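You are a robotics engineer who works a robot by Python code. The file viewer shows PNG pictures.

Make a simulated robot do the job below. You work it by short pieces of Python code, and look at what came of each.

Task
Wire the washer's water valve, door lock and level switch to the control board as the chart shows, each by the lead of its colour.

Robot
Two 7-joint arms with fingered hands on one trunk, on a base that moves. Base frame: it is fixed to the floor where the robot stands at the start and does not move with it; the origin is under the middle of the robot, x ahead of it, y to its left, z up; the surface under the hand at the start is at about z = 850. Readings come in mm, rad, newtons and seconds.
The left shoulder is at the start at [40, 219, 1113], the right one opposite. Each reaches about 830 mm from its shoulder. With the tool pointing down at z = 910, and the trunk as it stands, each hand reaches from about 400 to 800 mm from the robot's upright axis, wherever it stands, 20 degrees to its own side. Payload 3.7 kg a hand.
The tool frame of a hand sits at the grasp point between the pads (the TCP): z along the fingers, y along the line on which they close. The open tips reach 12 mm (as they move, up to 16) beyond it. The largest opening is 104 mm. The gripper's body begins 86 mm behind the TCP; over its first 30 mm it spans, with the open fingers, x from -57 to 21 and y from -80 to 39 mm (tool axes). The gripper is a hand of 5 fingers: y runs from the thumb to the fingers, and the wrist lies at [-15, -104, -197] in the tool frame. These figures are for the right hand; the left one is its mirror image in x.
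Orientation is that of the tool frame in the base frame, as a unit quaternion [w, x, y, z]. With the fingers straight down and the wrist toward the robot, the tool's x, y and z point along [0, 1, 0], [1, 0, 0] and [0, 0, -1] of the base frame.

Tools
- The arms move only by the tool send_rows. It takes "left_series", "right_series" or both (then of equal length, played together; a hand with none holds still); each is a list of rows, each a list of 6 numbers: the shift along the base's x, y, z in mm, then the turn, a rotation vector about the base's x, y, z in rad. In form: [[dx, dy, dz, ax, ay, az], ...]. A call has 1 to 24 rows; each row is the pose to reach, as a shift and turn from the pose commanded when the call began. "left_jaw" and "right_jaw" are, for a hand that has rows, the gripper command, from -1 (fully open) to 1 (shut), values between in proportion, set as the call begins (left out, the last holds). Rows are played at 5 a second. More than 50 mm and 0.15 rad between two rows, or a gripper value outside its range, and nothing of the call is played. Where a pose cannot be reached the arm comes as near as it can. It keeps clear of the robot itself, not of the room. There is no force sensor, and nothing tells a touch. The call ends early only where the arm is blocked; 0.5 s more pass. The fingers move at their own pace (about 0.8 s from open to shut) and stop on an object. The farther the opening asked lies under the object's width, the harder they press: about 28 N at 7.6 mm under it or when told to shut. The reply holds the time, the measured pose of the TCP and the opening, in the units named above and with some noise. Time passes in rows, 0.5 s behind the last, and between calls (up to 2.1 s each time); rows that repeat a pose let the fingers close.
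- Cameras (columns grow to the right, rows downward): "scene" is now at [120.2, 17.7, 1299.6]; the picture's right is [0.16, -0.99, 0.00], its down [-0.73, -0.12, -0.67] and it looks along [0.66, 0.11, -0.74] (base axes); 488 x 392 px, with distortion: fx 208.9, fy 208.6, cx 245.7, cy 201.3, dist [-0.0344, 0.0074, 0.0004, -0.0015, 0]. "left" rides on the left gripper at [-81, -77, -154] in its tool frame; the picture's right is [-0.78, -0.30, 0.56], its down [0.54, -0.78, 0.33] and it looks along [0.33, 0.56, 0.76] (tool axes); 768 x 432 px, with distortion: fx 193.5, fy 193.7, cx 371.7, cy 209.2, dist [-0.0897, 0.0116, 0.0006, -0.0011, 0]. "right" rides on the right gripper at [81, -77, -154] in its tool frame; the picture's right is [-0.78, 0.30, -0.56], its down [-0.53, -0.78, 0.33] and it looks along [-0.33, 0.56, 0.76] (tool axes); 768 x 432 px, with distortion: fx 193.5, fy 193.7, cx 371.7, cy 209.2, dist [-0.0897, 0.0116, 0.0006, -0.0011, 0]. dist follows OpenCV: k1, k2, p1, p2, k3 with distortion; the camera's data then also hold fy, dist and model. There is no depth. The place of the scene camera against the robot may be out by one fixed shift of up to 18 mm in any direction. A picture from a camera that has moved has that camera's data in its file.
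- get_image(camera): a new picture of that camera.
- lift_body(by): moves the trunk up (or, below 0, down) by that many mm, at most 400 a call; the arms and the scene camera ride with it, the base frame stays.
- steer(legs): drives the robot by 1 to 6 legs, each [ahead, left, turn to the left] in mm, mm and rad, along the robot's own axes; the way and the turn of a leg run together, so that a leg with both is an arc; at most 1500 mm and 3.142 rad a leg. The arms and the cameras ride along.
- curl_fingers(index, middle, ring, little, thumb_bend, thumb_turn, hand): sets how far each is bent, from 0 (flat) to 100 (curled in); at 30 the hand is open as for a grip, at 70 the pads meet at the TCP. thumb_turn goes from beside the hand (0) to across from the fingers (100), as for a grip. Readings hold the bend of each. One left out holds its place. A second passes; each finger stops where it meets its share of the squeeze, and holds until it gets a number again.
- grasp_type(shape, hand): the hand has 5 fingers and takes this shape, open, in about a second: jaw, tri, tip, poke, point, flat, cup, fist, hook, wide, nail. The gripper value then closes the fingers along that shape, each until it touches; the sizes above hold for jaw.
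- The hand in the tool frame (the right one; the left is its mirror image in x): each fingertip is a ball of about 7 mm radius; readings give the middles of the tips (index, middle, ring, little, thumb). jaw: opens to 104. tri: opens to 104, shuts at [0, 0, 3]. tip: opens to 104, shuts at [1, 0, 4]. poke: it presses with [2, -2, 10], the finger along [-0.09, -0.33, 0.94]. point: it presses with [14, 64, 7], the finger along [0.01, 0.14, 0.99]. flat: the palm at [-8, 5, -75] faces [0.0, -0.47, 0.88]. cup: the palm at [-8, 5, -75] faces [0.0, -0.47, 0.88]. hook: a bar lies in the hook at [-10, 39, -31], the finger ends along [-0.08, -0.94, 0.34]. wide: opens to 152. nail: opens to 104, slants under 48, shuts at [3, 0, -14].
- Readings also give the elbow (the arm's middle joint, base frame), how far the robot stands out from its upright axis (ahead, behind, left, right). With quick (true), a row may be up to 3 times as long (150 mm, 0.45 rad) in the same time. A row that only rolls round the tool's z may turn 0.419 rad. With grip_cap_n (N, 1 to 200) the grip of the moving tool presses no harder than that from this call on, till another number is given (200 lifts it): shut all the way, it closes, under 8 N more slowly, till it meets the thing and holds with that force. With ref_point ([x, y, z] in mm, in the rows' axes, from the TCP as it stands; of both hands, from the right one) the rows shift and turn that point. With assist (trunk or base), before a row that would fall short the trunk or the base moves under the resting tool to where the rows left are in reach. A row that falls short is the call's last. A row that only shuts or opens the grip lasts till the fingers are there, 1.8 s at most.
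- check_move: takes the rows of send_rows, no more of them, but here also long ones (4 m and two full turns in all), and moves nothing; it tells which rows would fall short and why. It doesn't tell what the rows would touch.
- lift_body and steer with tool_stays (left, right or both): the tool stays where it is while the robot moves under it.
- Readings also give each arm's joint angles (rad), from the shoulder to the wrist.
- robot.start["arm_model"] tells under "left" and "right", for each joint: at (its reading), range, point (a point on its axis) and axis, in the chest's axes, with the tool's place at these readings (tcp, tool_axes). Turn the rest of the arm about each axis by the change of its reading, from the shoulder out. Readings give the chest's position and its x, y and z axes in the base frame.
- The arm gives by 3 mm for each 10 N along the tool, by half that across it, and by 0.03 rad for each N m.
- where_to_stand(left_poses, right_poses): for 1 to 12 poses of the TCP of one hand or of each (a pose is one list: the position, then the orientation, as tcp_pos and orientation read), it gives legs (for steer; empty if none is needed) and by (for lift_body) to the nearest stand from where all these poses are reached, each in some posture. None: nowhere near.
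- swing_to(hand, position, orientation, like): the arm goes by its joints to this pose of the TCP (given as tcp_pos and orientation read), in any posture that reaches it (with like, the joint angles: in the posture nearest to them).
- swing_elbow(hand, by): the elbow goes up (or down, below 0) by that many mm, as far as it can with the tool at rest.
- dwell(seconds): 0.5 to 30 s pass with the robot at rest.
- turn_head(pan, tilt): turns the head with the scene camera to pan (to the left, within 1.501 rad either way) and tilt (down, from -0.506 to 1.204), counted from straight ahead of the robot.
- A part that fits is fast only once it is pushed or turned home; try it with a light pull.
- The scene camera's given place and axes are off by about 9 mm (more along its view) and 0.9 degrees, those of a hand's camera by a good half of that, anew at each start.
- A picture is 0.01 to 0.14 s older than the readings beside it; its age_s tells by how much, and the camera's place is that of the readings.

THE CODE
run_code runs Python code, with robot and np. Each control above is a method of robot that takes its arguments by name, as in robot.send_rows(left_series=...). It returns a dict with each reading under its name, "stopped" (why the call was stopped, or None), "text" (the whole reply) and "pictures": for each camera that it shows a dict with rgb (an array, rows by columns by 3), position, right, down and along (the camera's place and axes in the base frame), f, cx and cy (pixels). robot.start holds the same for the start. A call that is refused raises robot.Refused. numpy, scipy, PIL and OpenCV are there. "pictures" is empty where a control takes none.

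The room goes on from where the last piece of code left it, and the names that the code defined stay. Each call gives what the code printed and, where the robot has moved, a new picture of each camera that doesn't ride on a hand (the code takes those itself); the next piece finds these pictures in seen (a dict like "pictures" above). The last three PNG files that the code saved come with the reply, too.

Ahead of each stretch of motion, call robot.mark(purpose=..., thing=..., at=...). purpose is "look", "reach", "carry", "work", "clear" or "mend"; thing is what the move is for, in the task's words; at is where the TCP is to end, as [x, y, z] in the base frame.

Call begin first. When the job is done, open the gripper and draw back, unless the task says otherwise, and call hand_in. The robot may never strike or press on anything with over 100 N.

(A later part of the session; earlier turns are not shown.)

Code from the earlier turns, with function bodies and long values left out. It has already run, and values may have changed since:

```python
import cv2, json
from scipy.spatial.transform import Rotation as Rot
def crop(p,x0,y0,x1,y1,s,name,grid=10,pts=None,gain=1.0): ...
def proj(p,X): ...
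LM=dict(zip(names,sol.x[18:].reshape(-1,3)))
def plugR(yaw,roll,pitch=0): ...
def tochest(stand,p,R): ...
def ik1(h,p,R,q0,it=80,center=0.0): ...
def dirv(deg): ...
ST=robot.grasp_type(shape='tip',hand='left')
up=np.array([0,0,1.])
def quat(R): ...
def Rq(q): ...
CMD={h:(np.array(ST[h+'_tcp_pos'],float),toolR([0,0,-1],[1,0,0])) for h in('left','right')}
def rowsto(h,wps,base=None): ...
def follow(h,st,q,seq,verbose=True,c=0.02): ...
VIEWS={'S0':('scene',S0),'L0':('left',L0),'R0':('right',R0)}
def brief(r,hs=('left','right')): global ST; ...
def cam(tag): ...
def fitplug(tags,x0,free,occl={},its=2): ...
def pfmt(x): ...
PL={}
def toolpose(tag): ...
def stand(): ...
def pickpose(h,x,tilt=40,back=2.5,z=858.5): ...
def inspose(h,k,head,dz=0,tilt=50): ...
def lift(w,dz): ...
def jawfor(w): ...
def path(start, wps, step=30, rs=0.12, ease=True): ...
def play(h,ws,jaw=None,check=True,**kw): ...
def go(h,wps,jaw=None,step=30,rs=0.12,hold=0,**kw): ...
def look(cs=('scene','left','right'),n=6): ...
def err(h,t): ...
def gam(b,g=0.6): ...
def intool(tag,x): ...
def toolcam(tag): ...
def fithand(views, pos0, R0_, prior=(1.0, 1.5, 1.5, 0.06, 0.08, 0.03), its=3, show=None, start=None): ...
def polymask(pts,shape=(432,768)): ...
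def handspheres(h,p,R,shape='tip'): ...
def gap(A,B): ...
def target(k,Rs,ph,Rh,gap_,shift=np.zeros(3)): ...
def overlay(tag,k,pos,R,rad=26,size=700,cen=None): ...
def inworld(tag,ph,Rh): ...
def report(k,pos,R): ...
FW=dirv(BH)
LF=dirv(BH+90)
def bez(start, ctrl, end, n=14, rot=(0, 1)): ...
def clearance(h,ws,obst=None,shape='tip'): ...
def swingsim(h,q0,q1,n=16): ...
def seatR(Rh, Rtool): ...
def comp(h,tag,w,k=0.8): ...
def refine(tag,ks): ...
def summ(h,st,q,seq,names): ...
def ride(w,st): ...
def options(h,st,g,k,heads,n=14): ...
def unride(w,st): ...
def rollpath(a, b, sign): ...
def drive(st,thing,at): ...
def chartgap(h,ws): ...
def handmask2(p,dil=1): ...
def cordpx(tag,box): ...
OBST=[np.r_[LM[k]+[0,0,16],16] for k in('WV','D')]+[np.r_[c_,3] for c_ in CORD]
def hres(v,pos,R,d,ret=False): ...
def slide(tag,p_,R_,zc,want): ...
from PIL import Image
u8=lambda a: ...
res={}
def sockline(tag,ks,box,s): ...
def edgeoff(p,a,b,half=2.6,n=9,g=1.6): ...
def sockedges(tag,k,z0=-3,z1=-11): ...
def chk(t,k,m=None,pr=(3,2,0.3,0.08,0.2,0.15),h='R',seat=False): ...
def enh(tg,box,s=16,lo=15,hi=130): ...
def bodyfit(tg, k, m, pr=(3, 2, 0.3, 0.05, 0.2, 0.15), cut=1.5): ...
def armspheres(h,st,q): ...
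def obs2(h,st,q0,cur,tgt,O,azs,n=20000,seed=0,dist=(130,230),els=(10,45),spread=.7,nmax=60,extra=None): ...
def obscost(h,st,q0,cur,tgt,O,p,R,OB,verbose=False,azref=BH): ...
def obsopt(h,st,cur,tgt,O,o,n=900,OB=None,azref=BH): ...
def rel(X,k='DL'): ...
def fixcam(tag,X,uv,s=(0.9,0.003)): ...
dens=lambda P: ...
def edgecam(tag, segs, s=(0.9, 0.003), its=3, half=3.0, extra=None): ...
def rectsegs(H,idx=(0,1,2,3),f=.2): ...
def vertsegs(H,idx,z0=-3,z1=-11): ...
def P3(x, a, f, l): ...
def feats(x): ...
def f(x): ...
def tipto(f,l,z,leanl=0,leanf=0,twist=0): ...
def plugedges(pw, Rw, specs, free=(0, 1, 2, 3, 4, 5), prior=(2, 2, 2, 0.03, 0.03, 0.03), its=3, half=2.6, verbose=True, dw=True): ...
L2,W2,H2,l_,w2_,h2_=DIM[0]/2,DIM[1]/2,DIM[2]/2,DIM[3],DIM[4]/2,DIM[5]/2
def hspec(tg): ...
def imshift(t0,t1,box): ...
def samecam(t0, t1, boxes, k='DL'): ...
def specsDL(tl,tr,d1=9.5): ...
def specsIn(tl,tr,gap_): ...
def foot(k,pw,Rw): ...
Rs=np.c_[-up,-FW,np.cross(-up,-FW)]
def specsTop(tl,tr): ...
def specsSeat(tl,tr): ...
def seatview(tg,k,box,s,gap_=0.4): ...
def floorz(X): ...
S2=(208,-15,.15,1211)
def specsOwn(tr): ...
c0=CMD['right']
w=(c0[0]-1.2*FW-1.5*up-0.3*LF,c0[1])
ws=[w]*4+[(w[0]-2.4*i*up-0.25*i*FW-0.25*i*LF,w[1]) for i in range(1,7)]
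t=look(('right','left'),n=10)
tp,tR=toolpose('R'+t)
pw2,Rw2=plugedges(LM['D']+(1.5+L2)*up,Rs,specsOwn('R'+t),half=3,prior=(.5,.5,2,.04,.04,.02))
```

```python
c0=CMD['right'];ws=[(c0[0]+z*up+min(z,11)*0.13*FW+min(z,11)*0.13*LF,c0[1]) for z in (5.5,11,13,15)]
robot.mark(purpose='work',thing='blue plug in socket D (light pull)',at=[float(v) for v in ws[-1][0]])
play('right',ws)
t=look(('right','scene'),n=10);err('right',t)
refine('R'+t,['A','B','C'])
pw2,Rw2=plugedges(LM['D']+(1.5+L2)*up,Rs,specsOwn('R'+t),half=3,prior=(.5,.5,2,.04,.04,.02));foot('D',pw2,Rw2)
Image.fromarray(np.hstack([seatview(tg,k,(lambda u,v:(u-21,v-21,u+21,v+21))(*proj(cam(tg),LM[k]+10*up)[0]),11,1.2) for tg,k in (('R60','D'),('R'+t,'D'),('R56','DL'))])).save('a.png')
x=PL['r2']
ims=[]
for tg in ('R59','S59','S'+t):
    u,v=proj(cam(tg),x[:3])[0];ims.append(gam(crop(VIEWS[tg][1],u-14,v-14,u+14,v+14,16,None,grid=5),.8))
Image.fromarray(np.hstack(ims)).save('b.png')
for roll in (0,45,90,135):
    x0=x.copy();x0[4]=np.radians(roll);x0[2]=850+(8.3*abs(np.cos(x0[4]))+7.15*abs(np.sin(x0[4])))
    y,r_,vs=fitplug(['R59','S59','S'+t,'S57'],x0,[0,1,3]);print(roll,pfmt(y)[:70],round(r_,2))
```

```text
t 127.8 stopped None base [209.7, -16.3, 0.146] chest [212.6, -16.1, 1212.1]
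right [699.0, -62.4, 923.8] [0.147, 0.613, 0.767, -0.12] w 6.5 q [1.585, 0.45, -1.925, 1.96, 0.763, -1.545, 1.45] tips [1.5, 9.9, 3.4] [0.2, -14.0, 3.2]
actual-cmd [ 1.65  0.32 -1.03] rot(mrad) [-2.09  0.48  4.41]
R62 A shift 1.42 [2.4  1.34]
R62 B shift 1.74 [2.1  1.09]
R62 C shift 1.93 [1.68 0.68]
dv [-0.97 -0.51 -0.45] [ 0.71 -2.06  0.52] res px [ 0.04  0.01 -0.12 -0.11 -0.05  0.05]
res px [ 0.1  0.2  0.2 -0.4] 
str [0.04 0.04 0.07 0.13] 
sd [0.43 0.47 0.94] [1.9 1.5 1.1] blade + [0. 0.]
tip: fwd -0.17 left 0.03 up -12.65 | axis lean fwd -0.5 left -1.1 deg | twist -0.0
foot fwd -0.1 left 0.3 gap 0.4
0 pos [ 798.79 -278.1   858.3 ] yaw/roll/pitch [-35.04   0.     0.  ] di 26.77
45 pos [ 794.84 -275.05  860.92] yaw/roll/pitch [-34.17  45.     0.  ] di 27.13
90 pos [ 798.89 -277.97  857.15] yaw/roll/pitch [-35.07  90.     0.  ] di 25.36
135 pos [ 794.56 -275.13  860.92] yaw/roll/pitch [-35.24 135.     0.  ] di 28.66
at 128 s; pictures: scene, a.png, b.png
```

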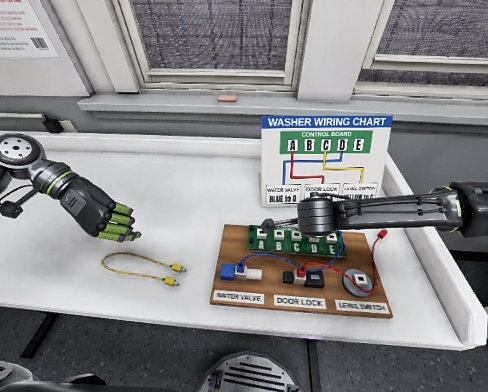

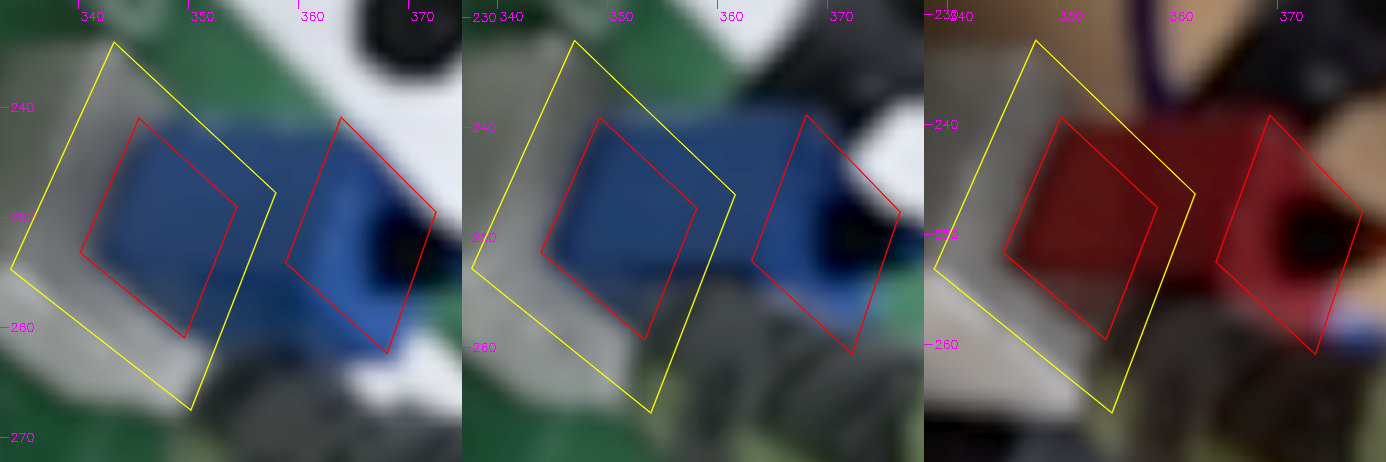

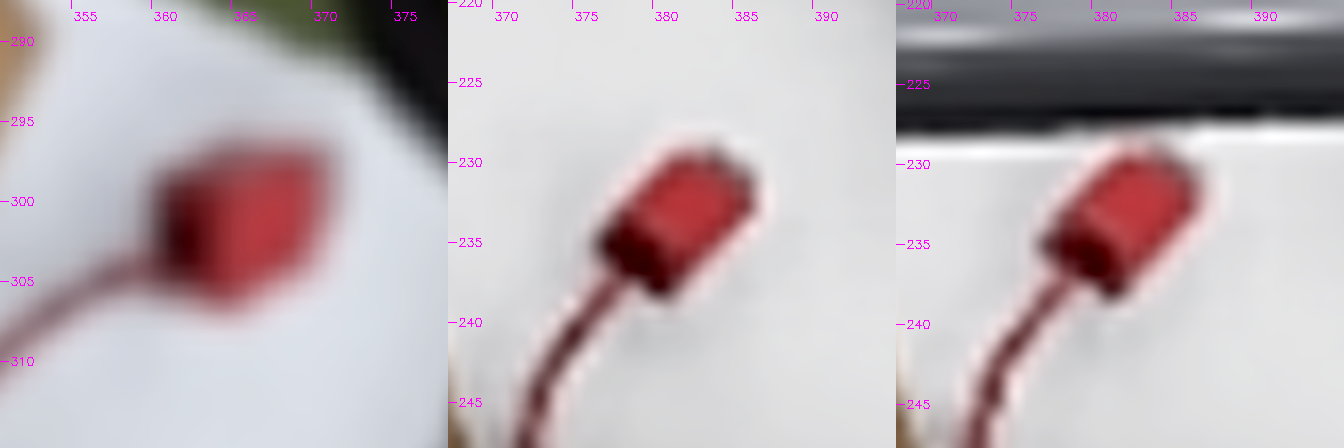

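```python
x=PL['r2'];x[:4]=[798.8,-278,857.4,np.radians(-34.5)]
g=pickpose('right',x,40,2.5,858.8);st=stand();qr=np.array(ST['right_joint angles']);cr=CMD['right']
wup=(cr[0]+[0,0,115]-cr[1][:,2]*0+8*LF,cr[1])
q1=follow('right',st,qr,[cr,wup],False)[-1][2]
qp,e,m,_=ik1('right',*tochest(st,*g),[1.5,0.3,-2.2,1.3,1.2,-1.7,-2.6],60,.03);print('pick',np.round(qp,2),round(m,2))
hov=(g[0]+[0,0,135],g[1]);o=follow('right',st,qp,[g,hov],False)[-1];q2=o[2];print(np.round(q1,2),np.round(q2,2),o[0])
cordpts=np.array([np.r_[p,3] for p in [(704,-72,954),(691,-84,972),(685,-104,972),(670,-119,970),(650,-127,956),(575,-60,975),(582,-90,975),(588,-130,950)]])
for w_ in swingsim('right',q1,q2,14):
    S=handspheres('right',*w_);print(np.round(w_[0]),np.round(w_[1][:,2],2),'low',round((S[:,2]-S[:,3]).min()),'cords',round(gap(S,cordpts)),chartgap('right',[w_]))
h22=lift(g,22)
print([ (clearance('right',[w_],cordpts),chartgap('right',[w_])) for w_ in (hov,lift(g,70),h22,g)]);print(np.round(handspheres('right',*g)[[19,20,21]]))
```

```text
pick [ 1.49  0.4  -2.2   1.25  1.18 -1.68 -2.74] 0.26
[ 1.9   0.43 -1.89  1.99  1.09 -1.56  1.38] [ 1.86  0.45 -2.3   1.47  1.39 -1.77 -2.8 ] 0.20538472109640837
[ 695.  -55. 1040.] [ 0.08 -0.36 -0.93] low 1029 cords 59 [203]
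[ 702.  -82. 1034.] [ 0.09 -0.56 -0.82] low 1022 cords 51 [199]
[ 709. -109. 1033.] [ 0.12 -0.71 -0.69] low 1019 cords 54 [194]
[ 718. -134. 1034.] [ 0.19 -0.82 -0.54] low 1018 cords 62 [192]
[ 728. -157. 1036.] [ 0.27 -0.88 -0.4 ] low 1014 cords 58 [188]
[ 739. -177. 1039.] [ 0.38 -0.88 -0.28] low 1009 cords 52 [182]
[ 751. -193. 1041.] [ 0.49 -0.85 -0.2 ] low 1004 cords 51 [178]
[ 763. -208. 1041.] [ 0.59 -0.79 -0.17] low 1001 cords 60 [177]
[ 774. -221. 1039.] [ 0.69 -0.7  -0.19] low 1001 cords 62 [180]
[ 784. -232. 1034.] [ 0.75 -0.62 -0.26] low 993 cords 68 [187]
[ 791. -243. 1026.] [ 0.77 -0.53 -0.36] low 988 cords 77 [182]
[ 796. -253. 1017.] [ 0.74 -0.46 -0.5 ] low 987 cords 88 [174]
[ 797. -264. 1006.] [ 0.66 -0.4  -0.64] low 988 cords 101 [169]
[ 794. -276.  995.] [ 0.53 -0.36 -0.77] low 985 cords 110 [169]
[([(135, 110)], [169]), ([(70, 59)], [136]), ([(22, 24)], [112]), ([(0, 11)], [101])]
[[ 739. -112. 1002.   48.]
 [ 807. -192. 1030.   22.]
 [ 781. -180. 1008.   14.]]
at 128 s; pictures: none, as the robot has not moved
```

```python
robot.mark(purpose='clear',thing='blue plug in socket D',at=[float(v) for v in wup[0]])
c0=lift(cr,-2)
play('right',[c0]*3+path(c0,bez(c0,[c0[0]-c0[1][:,2]*55],wup,n=8),step=28),jaw=jawfor(27),grip_cap_n=200)
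robot.mark(purpose='reach',thing='second red plug',at=[float(v) for v in hov[0]])
r=robot.swing_to(hand='right',position=[float(v) for v in hov[0]],orientation=[float(v) for v in quat(hov[1])],like=[float(v) for v in q2]);brief(r);CMD['right']=hov
t=look(n=8);err('right',t)
Image.fromarray(cv2.resize(u8(VIEWS['R'+t][1]['rgb']),None,fx=1.8,fy=1.8,interpolation=cv2.INTER_CUBIC)).save('b.png')
u,v=proj(cam('R'+t),x[:3])[0];Image.fromarray(gam(crop(VIEWS['R'+t][1],u-25,v-25,u+25,v+25,14,None,grid=5),.9)).save('a.png')
```

```text
t 129.9 stopped None base [209.7, -16.3, 0.146] chest [213.2, -16.1, 1213.9]
right [696.6, -56.3, 1039.6] [0.147, 0.613, 0.767, -0.12] w 27.9 q [1.773, 0.476, -1.742, 2.007, 1.009, -1.672, 1.319] tips [-0.5, 20.6, 3.9] [0.1, -22.4, 3.4]
t 135.1 stopped None base [209.7, -16.3, 0.146] chest [213.5, -16.6, 1213.8]
left [503.4, 346.5, 1030.4] [0.095, 0.903, -0.307, 0.284] w 29.8 q [0.38, 1.534, -0.389, 1.88, 2.382, -1.445, -2.316] tips [0.4, 22.1, 4.5] [0.1, -23.0, 3.4]
right [794.0, -276.6, 996.5] [0.103, 0.898, -0.277, 0.327] w 27.9 q [1.836, 0.48, -2.253, 1.494, 1.349, -1.805, -2.789] tips [-0.5, 20.6, 3.9] [0.1, -22.4, 3.4]
actual-cmd [0.03 0.26 1.4 ] rot(mrad) [-1.02  0.44  2.53]
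at 135 s; pictures: scene, b.png, a.png
```

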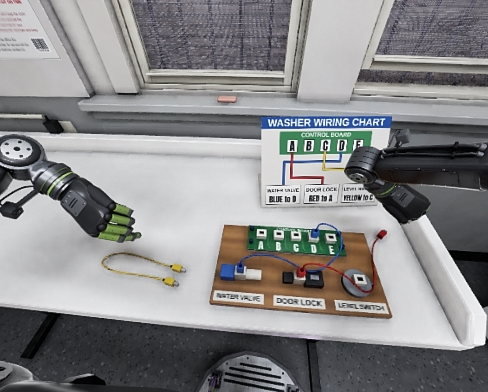

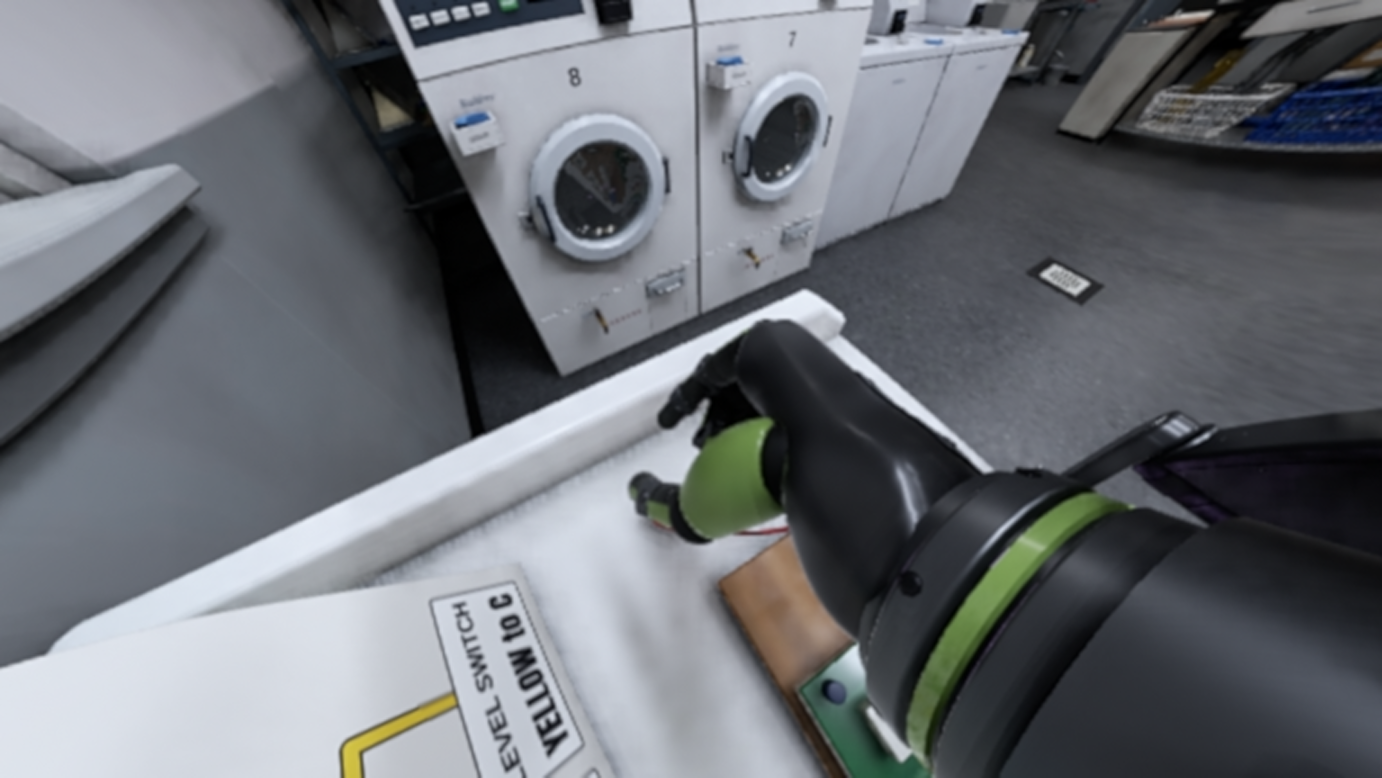

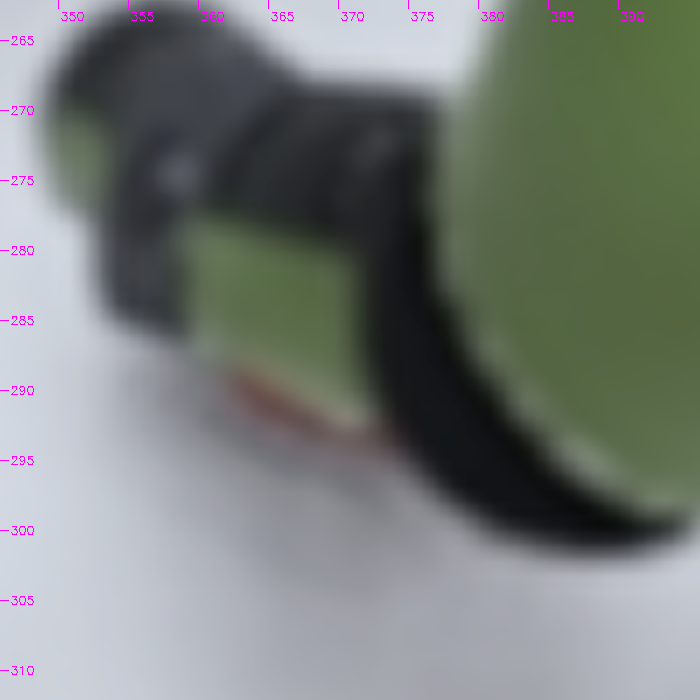

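```python
h18=lift(g,18);robot.mark(purpose='reach',thing='second red plug',at=[float(v) for v in g[0]])
go('right',[h18],step=32)
t=look(('right',),n=10);err('right',t)
m_=polymask([(348,266),(353,261),(361,261),(380,266),(380,300),(348,300)])
for roll in (0,90):
    x0=x.copy();x0[4]=np.radians(roll);x0[2]=858.3 if roll==0 else 857.15
    y,r_,vs=fitplug(['R'+t],x0,[0,1,3],{'R'+t:m_});print(roll,pfmt(y)[:70],round(r_,2));res[roll]=y
Image.fromarray(np.hstack([overlay('R'+t,None,None,None,26,size=480,cen=x[:3])]+[overlay('R'+t,None,res[k][:3],plugR(*res[k][3:6]),26,size=480,cen=x[:3]) for k in (0,90)])).save('a.png')
```

```text
t 137.0 stopped None base [209.7, -16.3, 0.146] chest [213.2, -16.8, 1210.4]
right [792.4, -276.2, 878.0] [0.103, 0.897, -0.277, 0.329] w 27.9 q [1.593, 0.398, -2.302, 1.333, 1.274, -1.655, -2.7] tips [-0.5, 20.6, 3.9] [0.1, -22.4, 3.4]
actual-cmd [-1.31  1.82  0.16] rot(mrad) [-3.05 -0.76  2.04]
0 pos [ 797.66 -274.92  858.3 ] yaw/roll/pitch [-32.29   0.     0.  ] di 13.94
90 pos [ 797.88 -275.64  857.15] yaw/roll/pitch [-31.17  90.     0.  ] di 12.66
at 137 s; pictures: scene, a.png
```

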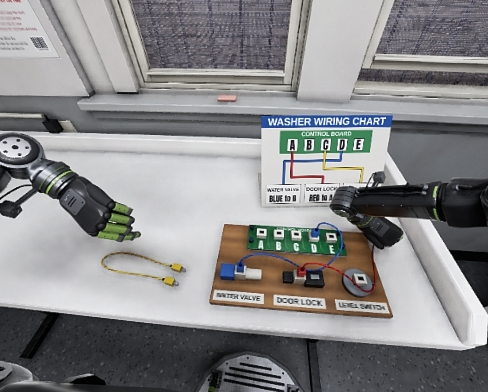

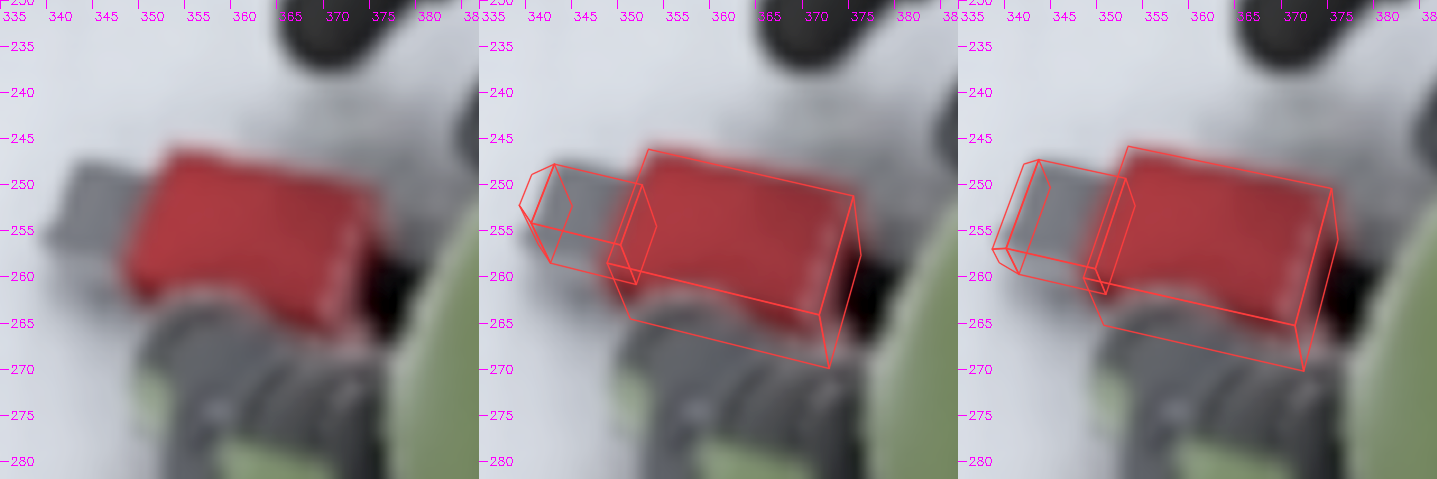

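```python
x=res[90].copy();x[3]=np.radians(-32);PL['r2']=x
g=pickpose('right',x,40,3.5,858.4);w=comp('right','R'+t,g,1.0)
print(w[0]-CMD['right'][0])
robot.mark(purpose='reach',thing='second red plug',at=[float(v) for v in g[0]])
play('right',[lift(w,9),lift(w,2.5),w])
t=look(('right',),n=10);err('right',t)
m_=polymask([(348,267),(353,262),(361,262),(380,267),(380,300),(348,300)])
y,r_,vs=fitplug(['R'+t],x,[0,1,3],{'R'+t:m_});print(pfmt(y)[:70],round(r_,2))
p0,R0=intool('R'+t,y);print(p0,np.round(R0,2));tp,tR=toolpose('R'+t);print('tips in plug',np.round((tp+np.array(ST['right_fingertips'])[[0,4]]@tR.T-y[:3])@plugR(y[3],0),1),tp)
Image.fromarray(np.hstack([overlay('R'+t,None,None,None,26,size=600,cen=x[:3]),overlay('R'+t,None,y[:3],plugR(*y[3:6]),26,size=600,cen=x[:3])])).save('a.png')
```

```text
[ -0.54   0.85 -18.56]
t 138.1 stopped None base [209.7, -16.3, 0.146] chest [211.3, -17.4, 1211.7]
right [792.8, -273.6, 861.9] [0.095, 0.903, -0.262, 0.328] w 27.9 q [1.536, 0.408, -2.265, 1.318, 1.204, -1.642, -2.716] tips [-0.5, 20.0, 4.4] [1.5, -22.5, 3.1]
actual-cmd [-1.1   0.13  1.67] rot(mrad) [-1.48  2.69 -1.99]
pos [ 796.55 -277.43  857.15] yaw/roll/pitch [-32.9  90.    0. ] dims  17.3
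[ 0.98 -0.33  6.56] [[ 0.77  0.64 -0.01]
 [ 0.01  0.    1.  ]
 [ 0.64 -0.77 -0.01]]
tips in plug [[ -2.3 -20.4   0.7]
 [ -2.1  22.1   3. ]] [ 792.19 -275.07  861.57]
at 138 s; pictures: scene, a.png
```

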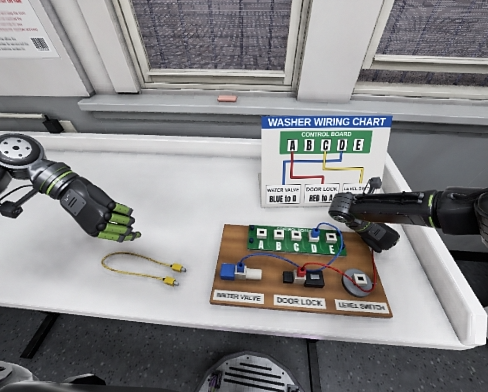

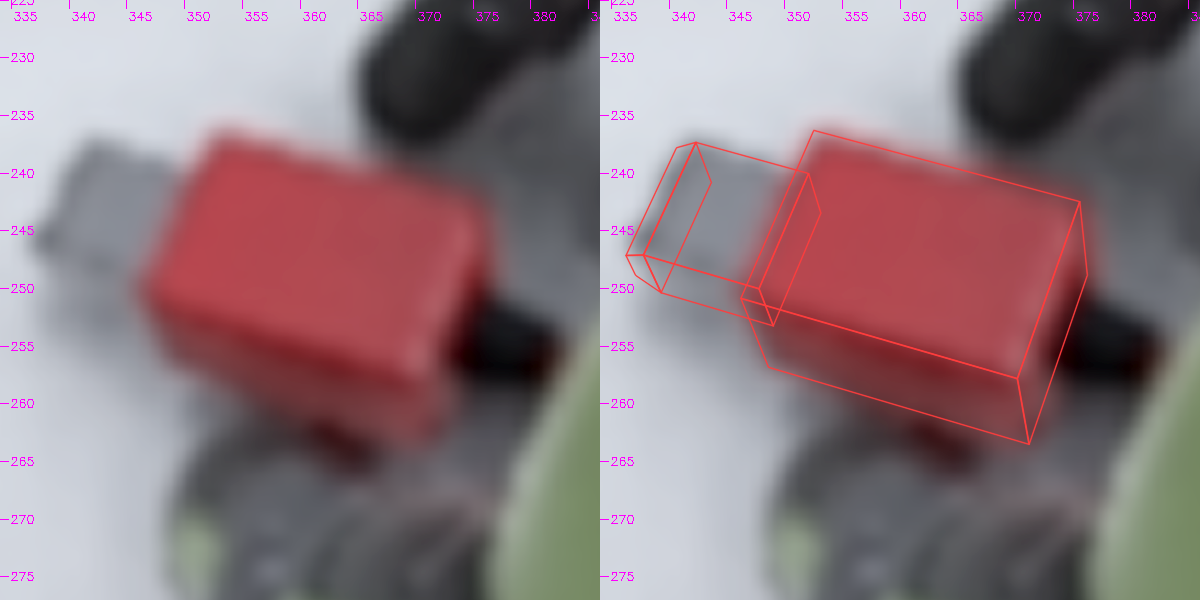

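```python
c0=CMD['right'];w=(c0[0]-0.7*up-0.8*dirv(-32.5),c0[1])
play('right',[w]*5,jaw=1,grip_cap_n=18)
t=look(('right',),n=10);err('right',t)
sh=[];m_=polymask([(349,262),(353,257),(361,256),(380,262),(380,300),(348,300)])
p1,R1=fithand([(toolcam('R'+t),0.9,m_)],p0,R0,prior=(3,0.5,3,0.08,0.08,0.08),show=sh,its=4);print(p1,np.round(R1,2))
pw,Rw=inworld('R'+t,p1,R1);print(pw)
Image.fromarray(np.hstack([overlay('R'+t,None,None,None,26,size=600,cen=pw),overlay('R'+t,None,pw,Rw,26,size=600,cen=pw)])).save('a.png')
# the red lead, from the scene and earlier views
cS=cam('S59');c1=cam('R59');c2=cam('R58')
Image.fromarray(np.hstack([gam(crop(VIEWS['R59'][1],160,270,400,420,3.5,None,grid=20),.8)[:500,:840],gam(crop(VIEWS['S59'][1],290,215,400,315,5,None,grid=10),.8)])).save('b.png')
```

```text
t 139.6 stopped None base [209.7, -16.3, 0.146] chest [211.1, -17.3, 1211.7]
right [793.3, -275.5, 861.7] [0.097, 0.902, -0.261, 0.329] w 7.7 q [1.534, 0.408, -2.265, 1.319, 1.201, -1.644, -2.712] tips [0.7, 13.4, 5.3] [1.5, -13.2, 2.3]
actual-cmd [-0.78 -0.41  2.45] rot(mrad) [-4.01 -0.66 -4.67]
shift [1.15 0.68 1.57] rot deg [-0.13  2.57 -0.69] sd [0.18 0.45 0.24] [0.99 0.6  1.09] rms 0.64
[2.28 1.25 6.76] [[ 0.76  0.65  0.03]
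 [-0.03 -0.    1.  ]
 [ 0.65 -0.76  0.02]]
[ 796.32 -279.5   857.93]
at 140 s; pictures: scene, a.png, b.png
```

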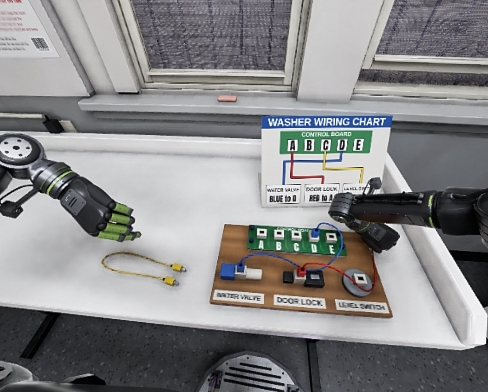

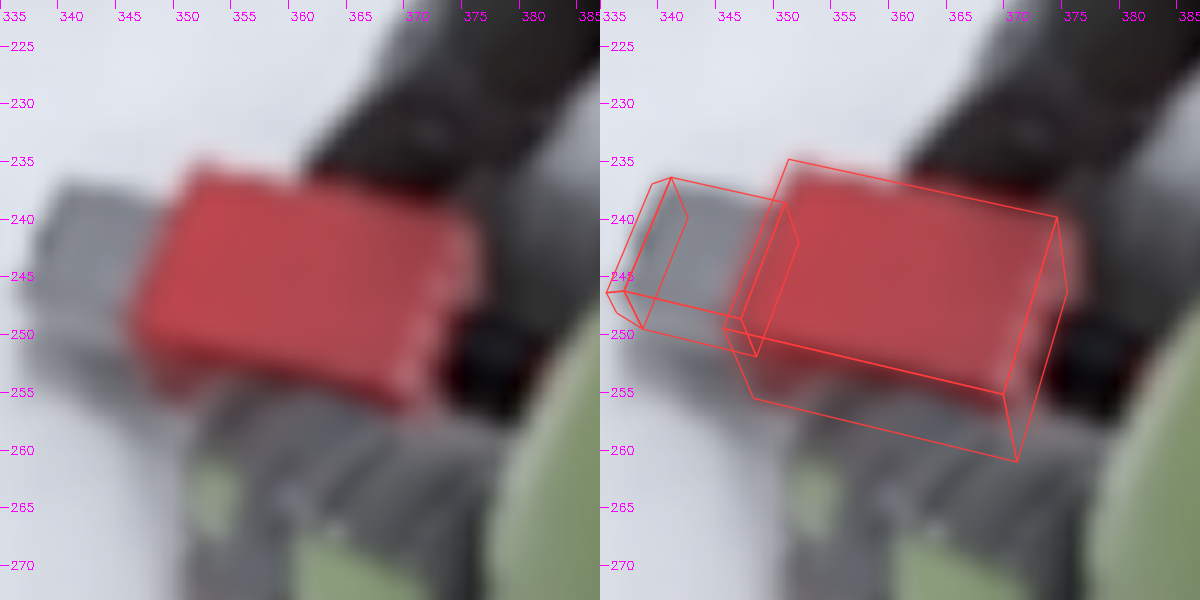

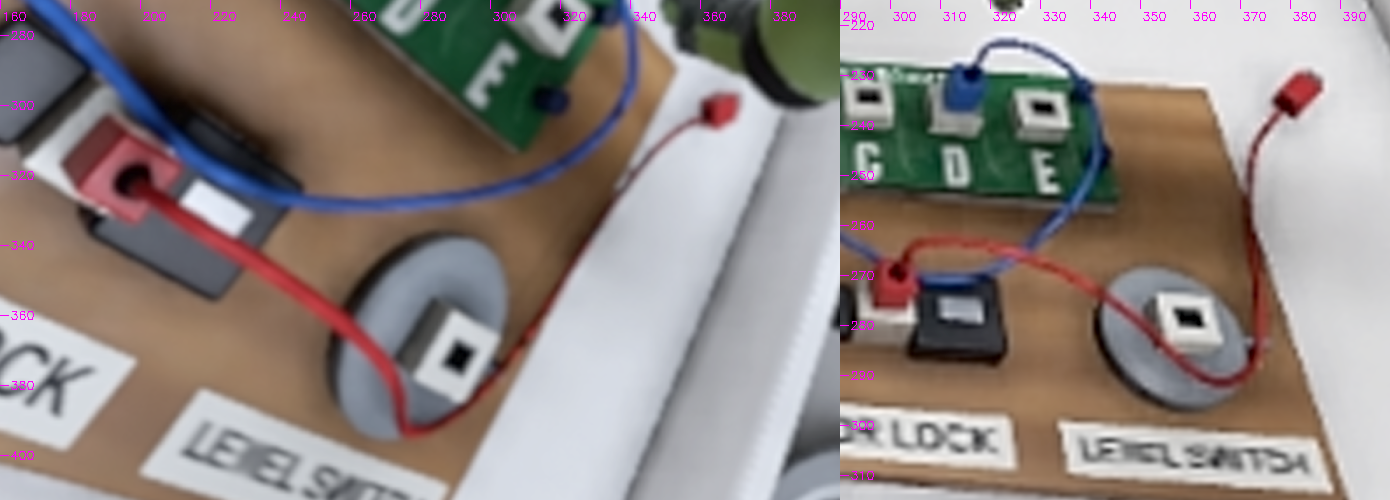

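```python
ph,Rh=p1.copy(),R1.copy();st=stand();qr=np.array(ST['right_joint angles']);cr=CMD['right']
wA=inspose('right','A',0,0,50);Rs=seatR(Rh,wA[1]);print(np.round(Rs,2))
hA=target('A',Rs,ph,Rh,9);print(np.round(hA[0]),np.round(hA[1],2))
def rollblend(Ra,Rb,sign,s):
    # swing of the tool's z and roll about it, each taken in proportion
    ax=np.cross(Ra[:,2],Rb[:,2]);an=np.arctan2(np.linalg.norm(ax),Ra[:,2]@Rb[:,2]);rv=ax/max(np.linalg.norm(ax),1e-9)*an
    M=(Rot.from_rotvec(rv).as_matrix()@Ra).T@Rb;ro=np.arctan2(M[1,0],M[0,0])
    if ro*sign<0:ro+=2*np.pi*sign
    return Rot.from_rotvec(rv*s).as_matrix()@Ra@Rot.from_euler('z',ro*s).as_matrix(),ro
def carry(a,ctrl,b,sign,rot=(.12,.85),n=40,step=30,rs=.14):
    ws=bez(a,ctrl,b,n=n);out=[]
    for i,w_ in enumerate(ws):
        s=np.clip(((i+1)/n-rot[0])/(rot[1]-rot[0]),0,1);s=.6*s+.4*s*s*(3-2*s);out.append((w_[0],rollblend(a[1],b[1],sign,s)[0]))
    return path(a,out,step=step,rs=rs)
print(rollblend(cr[1],hA[1],1,1)[1])
ws=carry(cr,[cr[0]+[0,0,190],[690,-270,1120],[660,-60,1130],hA[0]+[-5,0,150]],hA,1,rot=(.06,.85))
allc=np.vstack([cordpts,np.array(OBST[:8])]);q=qr
for i,w_ in enumerate(ws):
    q,e,m,pts=ik1('right',*tochest(st,*w_),q,14,.02);S=handspheres('right',*w_)
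    if i%2==0 or i==len(ws)-1:print(i,np.round(w_[0]),clearance('right',[w_],allc),chartgap('right',[w_]),'m %.2f'%m,np.round(q,1),'L',round(gap(S,handspheres('left',*CMD['left']))))
print(len(ws),robot.check_move(right_series=rowsto('right',ws[1::2]))['text'][:300])
```

```text
[[-0.   -0.98 -0.22]
 [-0.   -0.22  0.98]
 [-1.   -0.    0.  ]]
[661.  83. 942.] [[-0.64 -0.22  0.74]
 [-0.12  0.98  0.19]
 [-0.76  0.03 -0.65]]
2.592699018356849
0 [ 792. -275.  874.] [(14, 13)] [109] m 0.26 [ 1.5  0.4 -2.2  1.3  1.2 -1.7 -2.7] L 442
2 [ 786. -273.  934.] [(73, 60)] [144] m 0.29 [ 1.7  0.5 -2.2  1.5  1.3 -1.7 -2.7] L 436
4 [ 770. -265.  991.] [(118, 101)] [183] m 0.29 [ 1.9  0.6 -2.2  1.6  1.4 -1.7 -2.6] L 444
6 [ 750. -247. 1034.] [(160, 106)] [217] m 0.32 [ 2.   0.6 -2.1  1.7  1.6 -1.7 -2.4] L 458
8 [ 731. -222. 1062.] [(177, 104)] [241] m 0.36 [ 2.   0.7 -2.   1.8  1.7 -1.6 -2.2] L 470
10 [ 714. -190. 1081.] [(174, 110)] [258] m 0.43 [ 2.   0.8 -1.9  1.8  1.8 -1.6 -2. ] L 463
12 [ 699. -154. 1092.] [(171, 107)] [267] m 0.53 [ 2.   0.8 -1.8  1.9  1.8 -1.5 -1.7] L 427
14 [ 686. -113. 1096.] [(176, 103)] [269] m 0.51 [ 1.9  0.9 -1.6  2.   1.7 -1.3 -1.4] L 392
16 [ 676.  -69. 1093.] [(175, 106)] [265] m 0.41 [ 1.7  0.9 -1.5  2.1  1.6 -1.2 -1.2] L 356
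18 [ 667.  -21. 1081.] [(165, 112)] [252] m 0.33 [ 1.6  0.8 -1.4  2.2  1.3 -1.  -0.8] L 316
20 [ 662.   29. 1055.] [(142, 116)] [229] m 0.28 [ 1.4  0.7 -1.4  2.2  0.9 -0.9 -0.4] L 271
22 [ 660.   67. 1010.] [(97, 71)] [197] m 0.33 [ 1.2  0.6 -1.4  2.2  0.6 -0.9 -0.2] L 241
24 [661.  82. 952.] [(40, 34)] [163] m 0.43 [ 1.   0.6 -1.4  2.1  0.4 -0.8 -0.2] L 240
25 [661.  83. 942.] [(29, 25)] [157] m 0.45 [ 1.   0.6 -1.4  2.1  0.4 -0.8 -0.2] L 242
26 every row is in reach
right fingertips at the last pose, as now bent (base frame): [[662.0, 96.0, 938.0], [628.0, 71.0, 982.0], [635.0, 68.0, 1000.0], [637.0, 68.0, 1012.0], [665.0, 70.0, 938.0]]
at 140 s; pictures: scene
```

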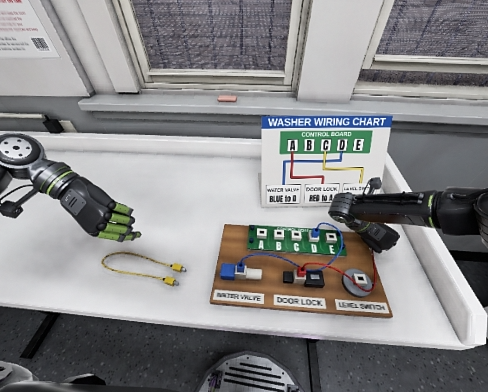

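```python
robot.mark(purpose='carry',thing='second red plug to socket A',at=[float(v) for v in hA[0]])
WS=ws;play('right',WS[:16])
t=look(n=8);err('right',t)
Image.fromarray(cv2.resize(u8(VIEWS['R'+t][1]['rgb']),None,fx=1.8,fy=1.8,interpolation=cv2.INTER_CUBIC)).save('b.png')
Image.fromarray(gam(crop(VIEWS['S'+t][1],200,120,440,330,5,None,grid=20),0.8)).save('a.png')
```

```text
t 143.3 stopped None base [209.7, -16.3, 0.146] chest [212.9, -18.1, 1213.8]
right [680.4, -90.4, 1095.7] [0.341, -0.421, 0.825, -0.162] w 6.9 q [1.88, 0.871, -1.634, 2.068, 1.7, -1.206, -1.299] tips [0.7, 13.4, 5.3] [-2.8, -14.9, 3.0]
actual-cmd [-0.55  0.75 -0.3 ] rot(mrad) [2.01 4.12 2.  ]
at 143 s; pictures: scene, b.png, a.png
```

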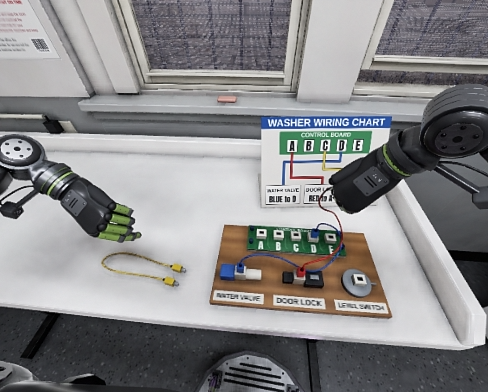

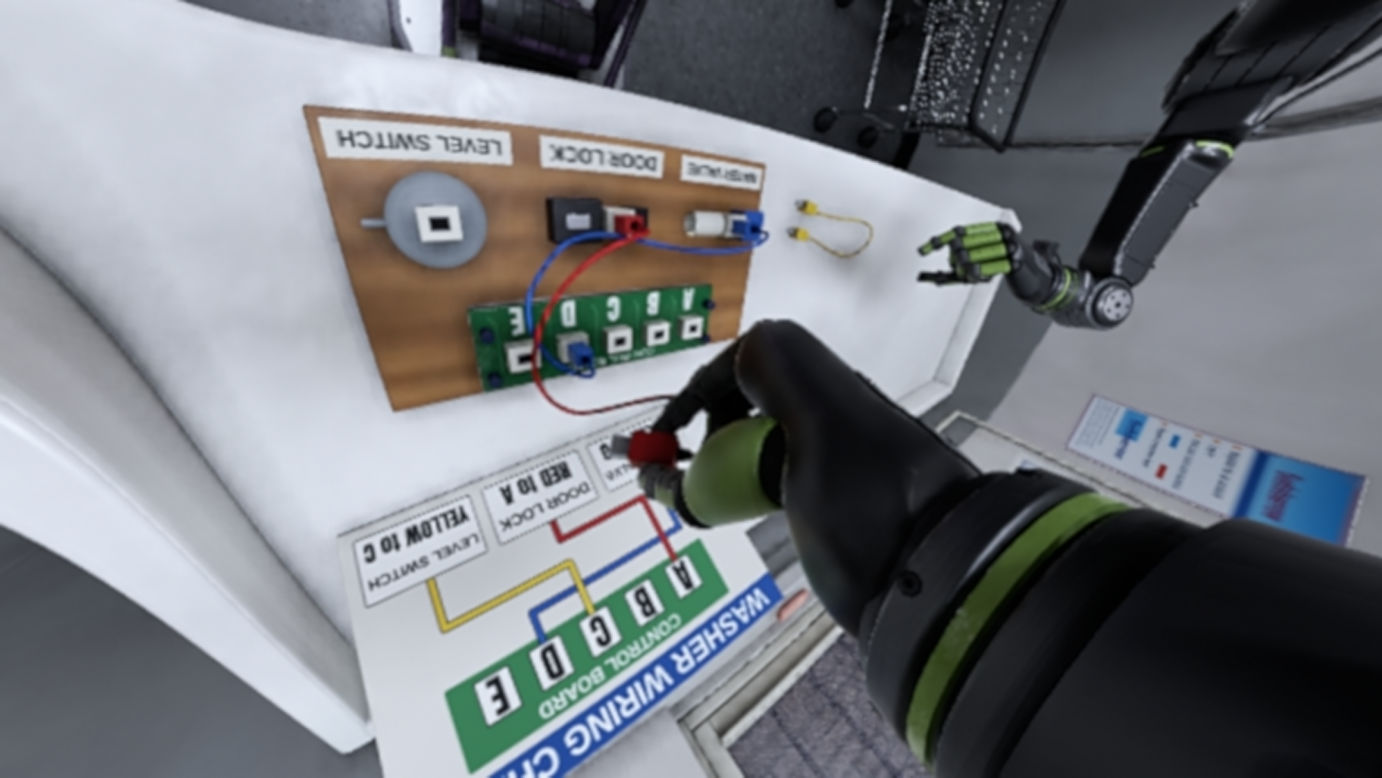

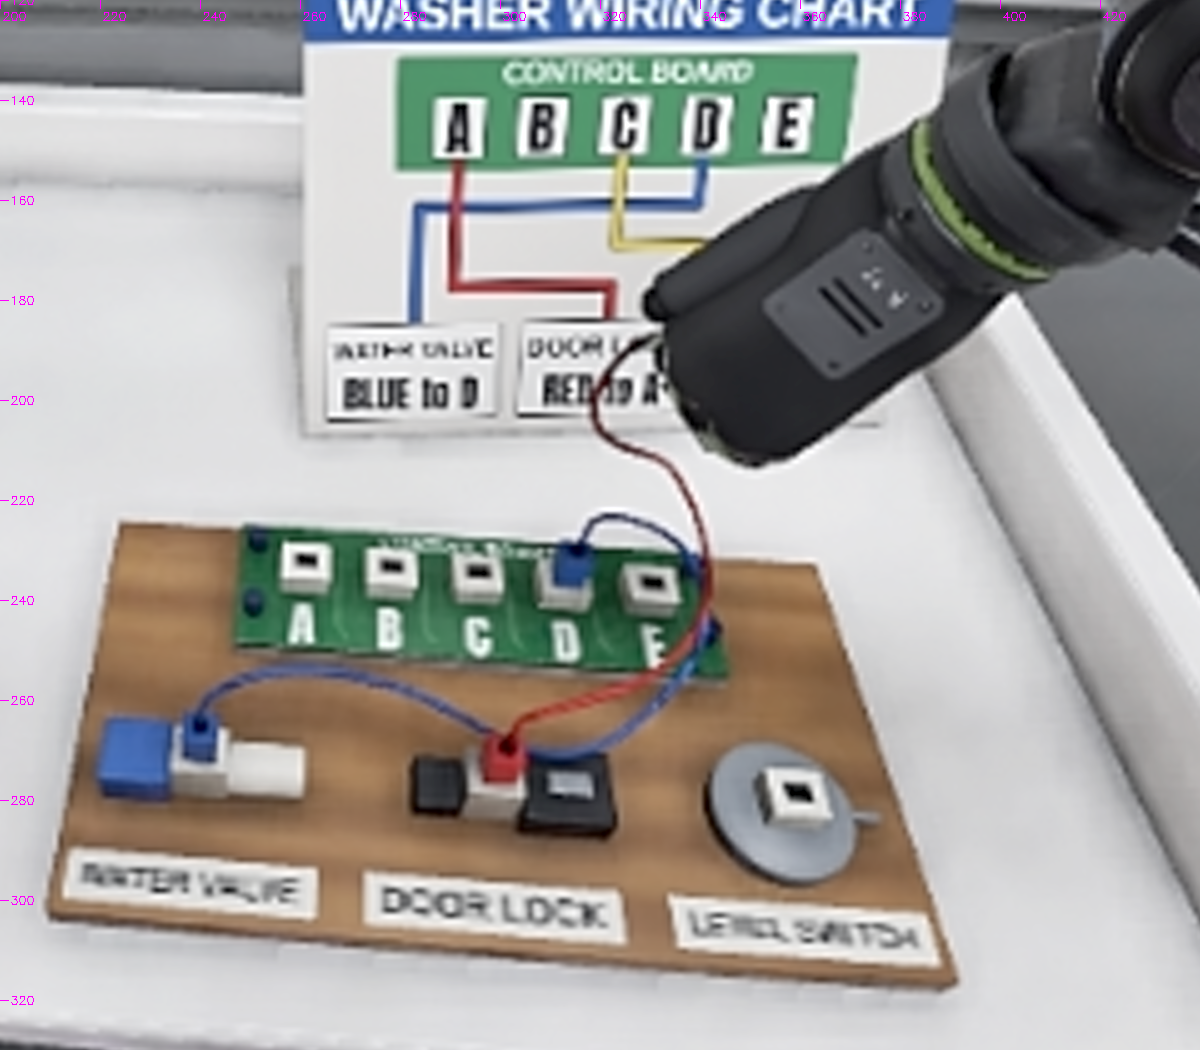

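```python
play('right',WS[16:])
t=look(n=10);err('right',t)
refine('R'+t,['A','B','C'])
sh=[];m_=polymask([(351,262),(355,258),(362,257),(380,261),(380,300),(348,300)])
p1,R1=fithand([(toolcam('R'+t),0.9,m_)],ph,Rh,prior=(3,0.5,3,0.08,0.08,0.15),show=sh,its=4);print(p1,np.round(R1,2))
pw,Rw=inworld('R'+t,p1,R1);report('A',pw,Rw)
Image.fromarray(np.hstack([overlay('R'+t,None,None,None,30,cen=LM['A']+20*up),overlay('R'+t,'A',pw,Rw,30,cen=LM['A']+20*up)])).save('a.png')
Image.fromarray(cv2.resize(u8(VIEWS['R'+t][1]['rgb']),None,fx=1.8,fy=1.8,interpolation=cv2.INTER_CUBIC)).save('b.png')
u,v=proj(cam('L'+t),LM['A']+20*up)[0];print(u,v,rel(cam('L'+t)['position'],'A'))
Image.fromarray(gam(crop(VIEWS['L'+t][1],u-30,v-30,u+30,v+30,11,None,grid=10),0.7)).save('c.png')
```

```text
t 145.9 stopped None base [209.7, -16.3, 0.146] chest [213.0, -17.0, 1212.5]
right [660.4, 82.9, 940.8] [0.415, -0.091, 0.903, 0.061] w 6.4 q [1.171, 0.581, -1.621, 2.084, 0.272, -0.773, 0.007] tips [0.7, 13.4, 5.3] [-0.7, -14.0, 2.9]
actual-cmd [-2.47  0.22 -1.56] rot(mrad) [ 1.59 -1.55 -0.69]
R68 A shift 4.14 [-1.45 -0.48]
R68 B shift 1.2 [ 0.68 -0.6 ]
R68 C shift 2.04 [ 1.56 -1.58]
dv [ 0.2  -0.16 -1.65] [-2.82  2.56  5.2 ] res px [ 1.26  0.03 -0.4  -0.2  -0.61  0.18]
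shift [-1.39 -0.   -1.61] rot deg [-3.59  5.02 -1.62] sd [0.16 0.43 0.22] [1.11 0.73 1.15] rms 0.57
[ 1.17 -0.31  5.83] [[ 0.73  0.67  0.13]
 [-0.12 -0.07  0.99]
 [ 0.67 -0.74  0.03]]
tip: fwd -2.67 left -4.00 up 9.86 | axis lean fwd 1.9 left -4.6 deg | twist 3.4
359.14376178646387 254.63624168202423 [[-137.5  462.9  208.2]]
at 146 s; pictures: scene, a.png, b.png, c.png
```

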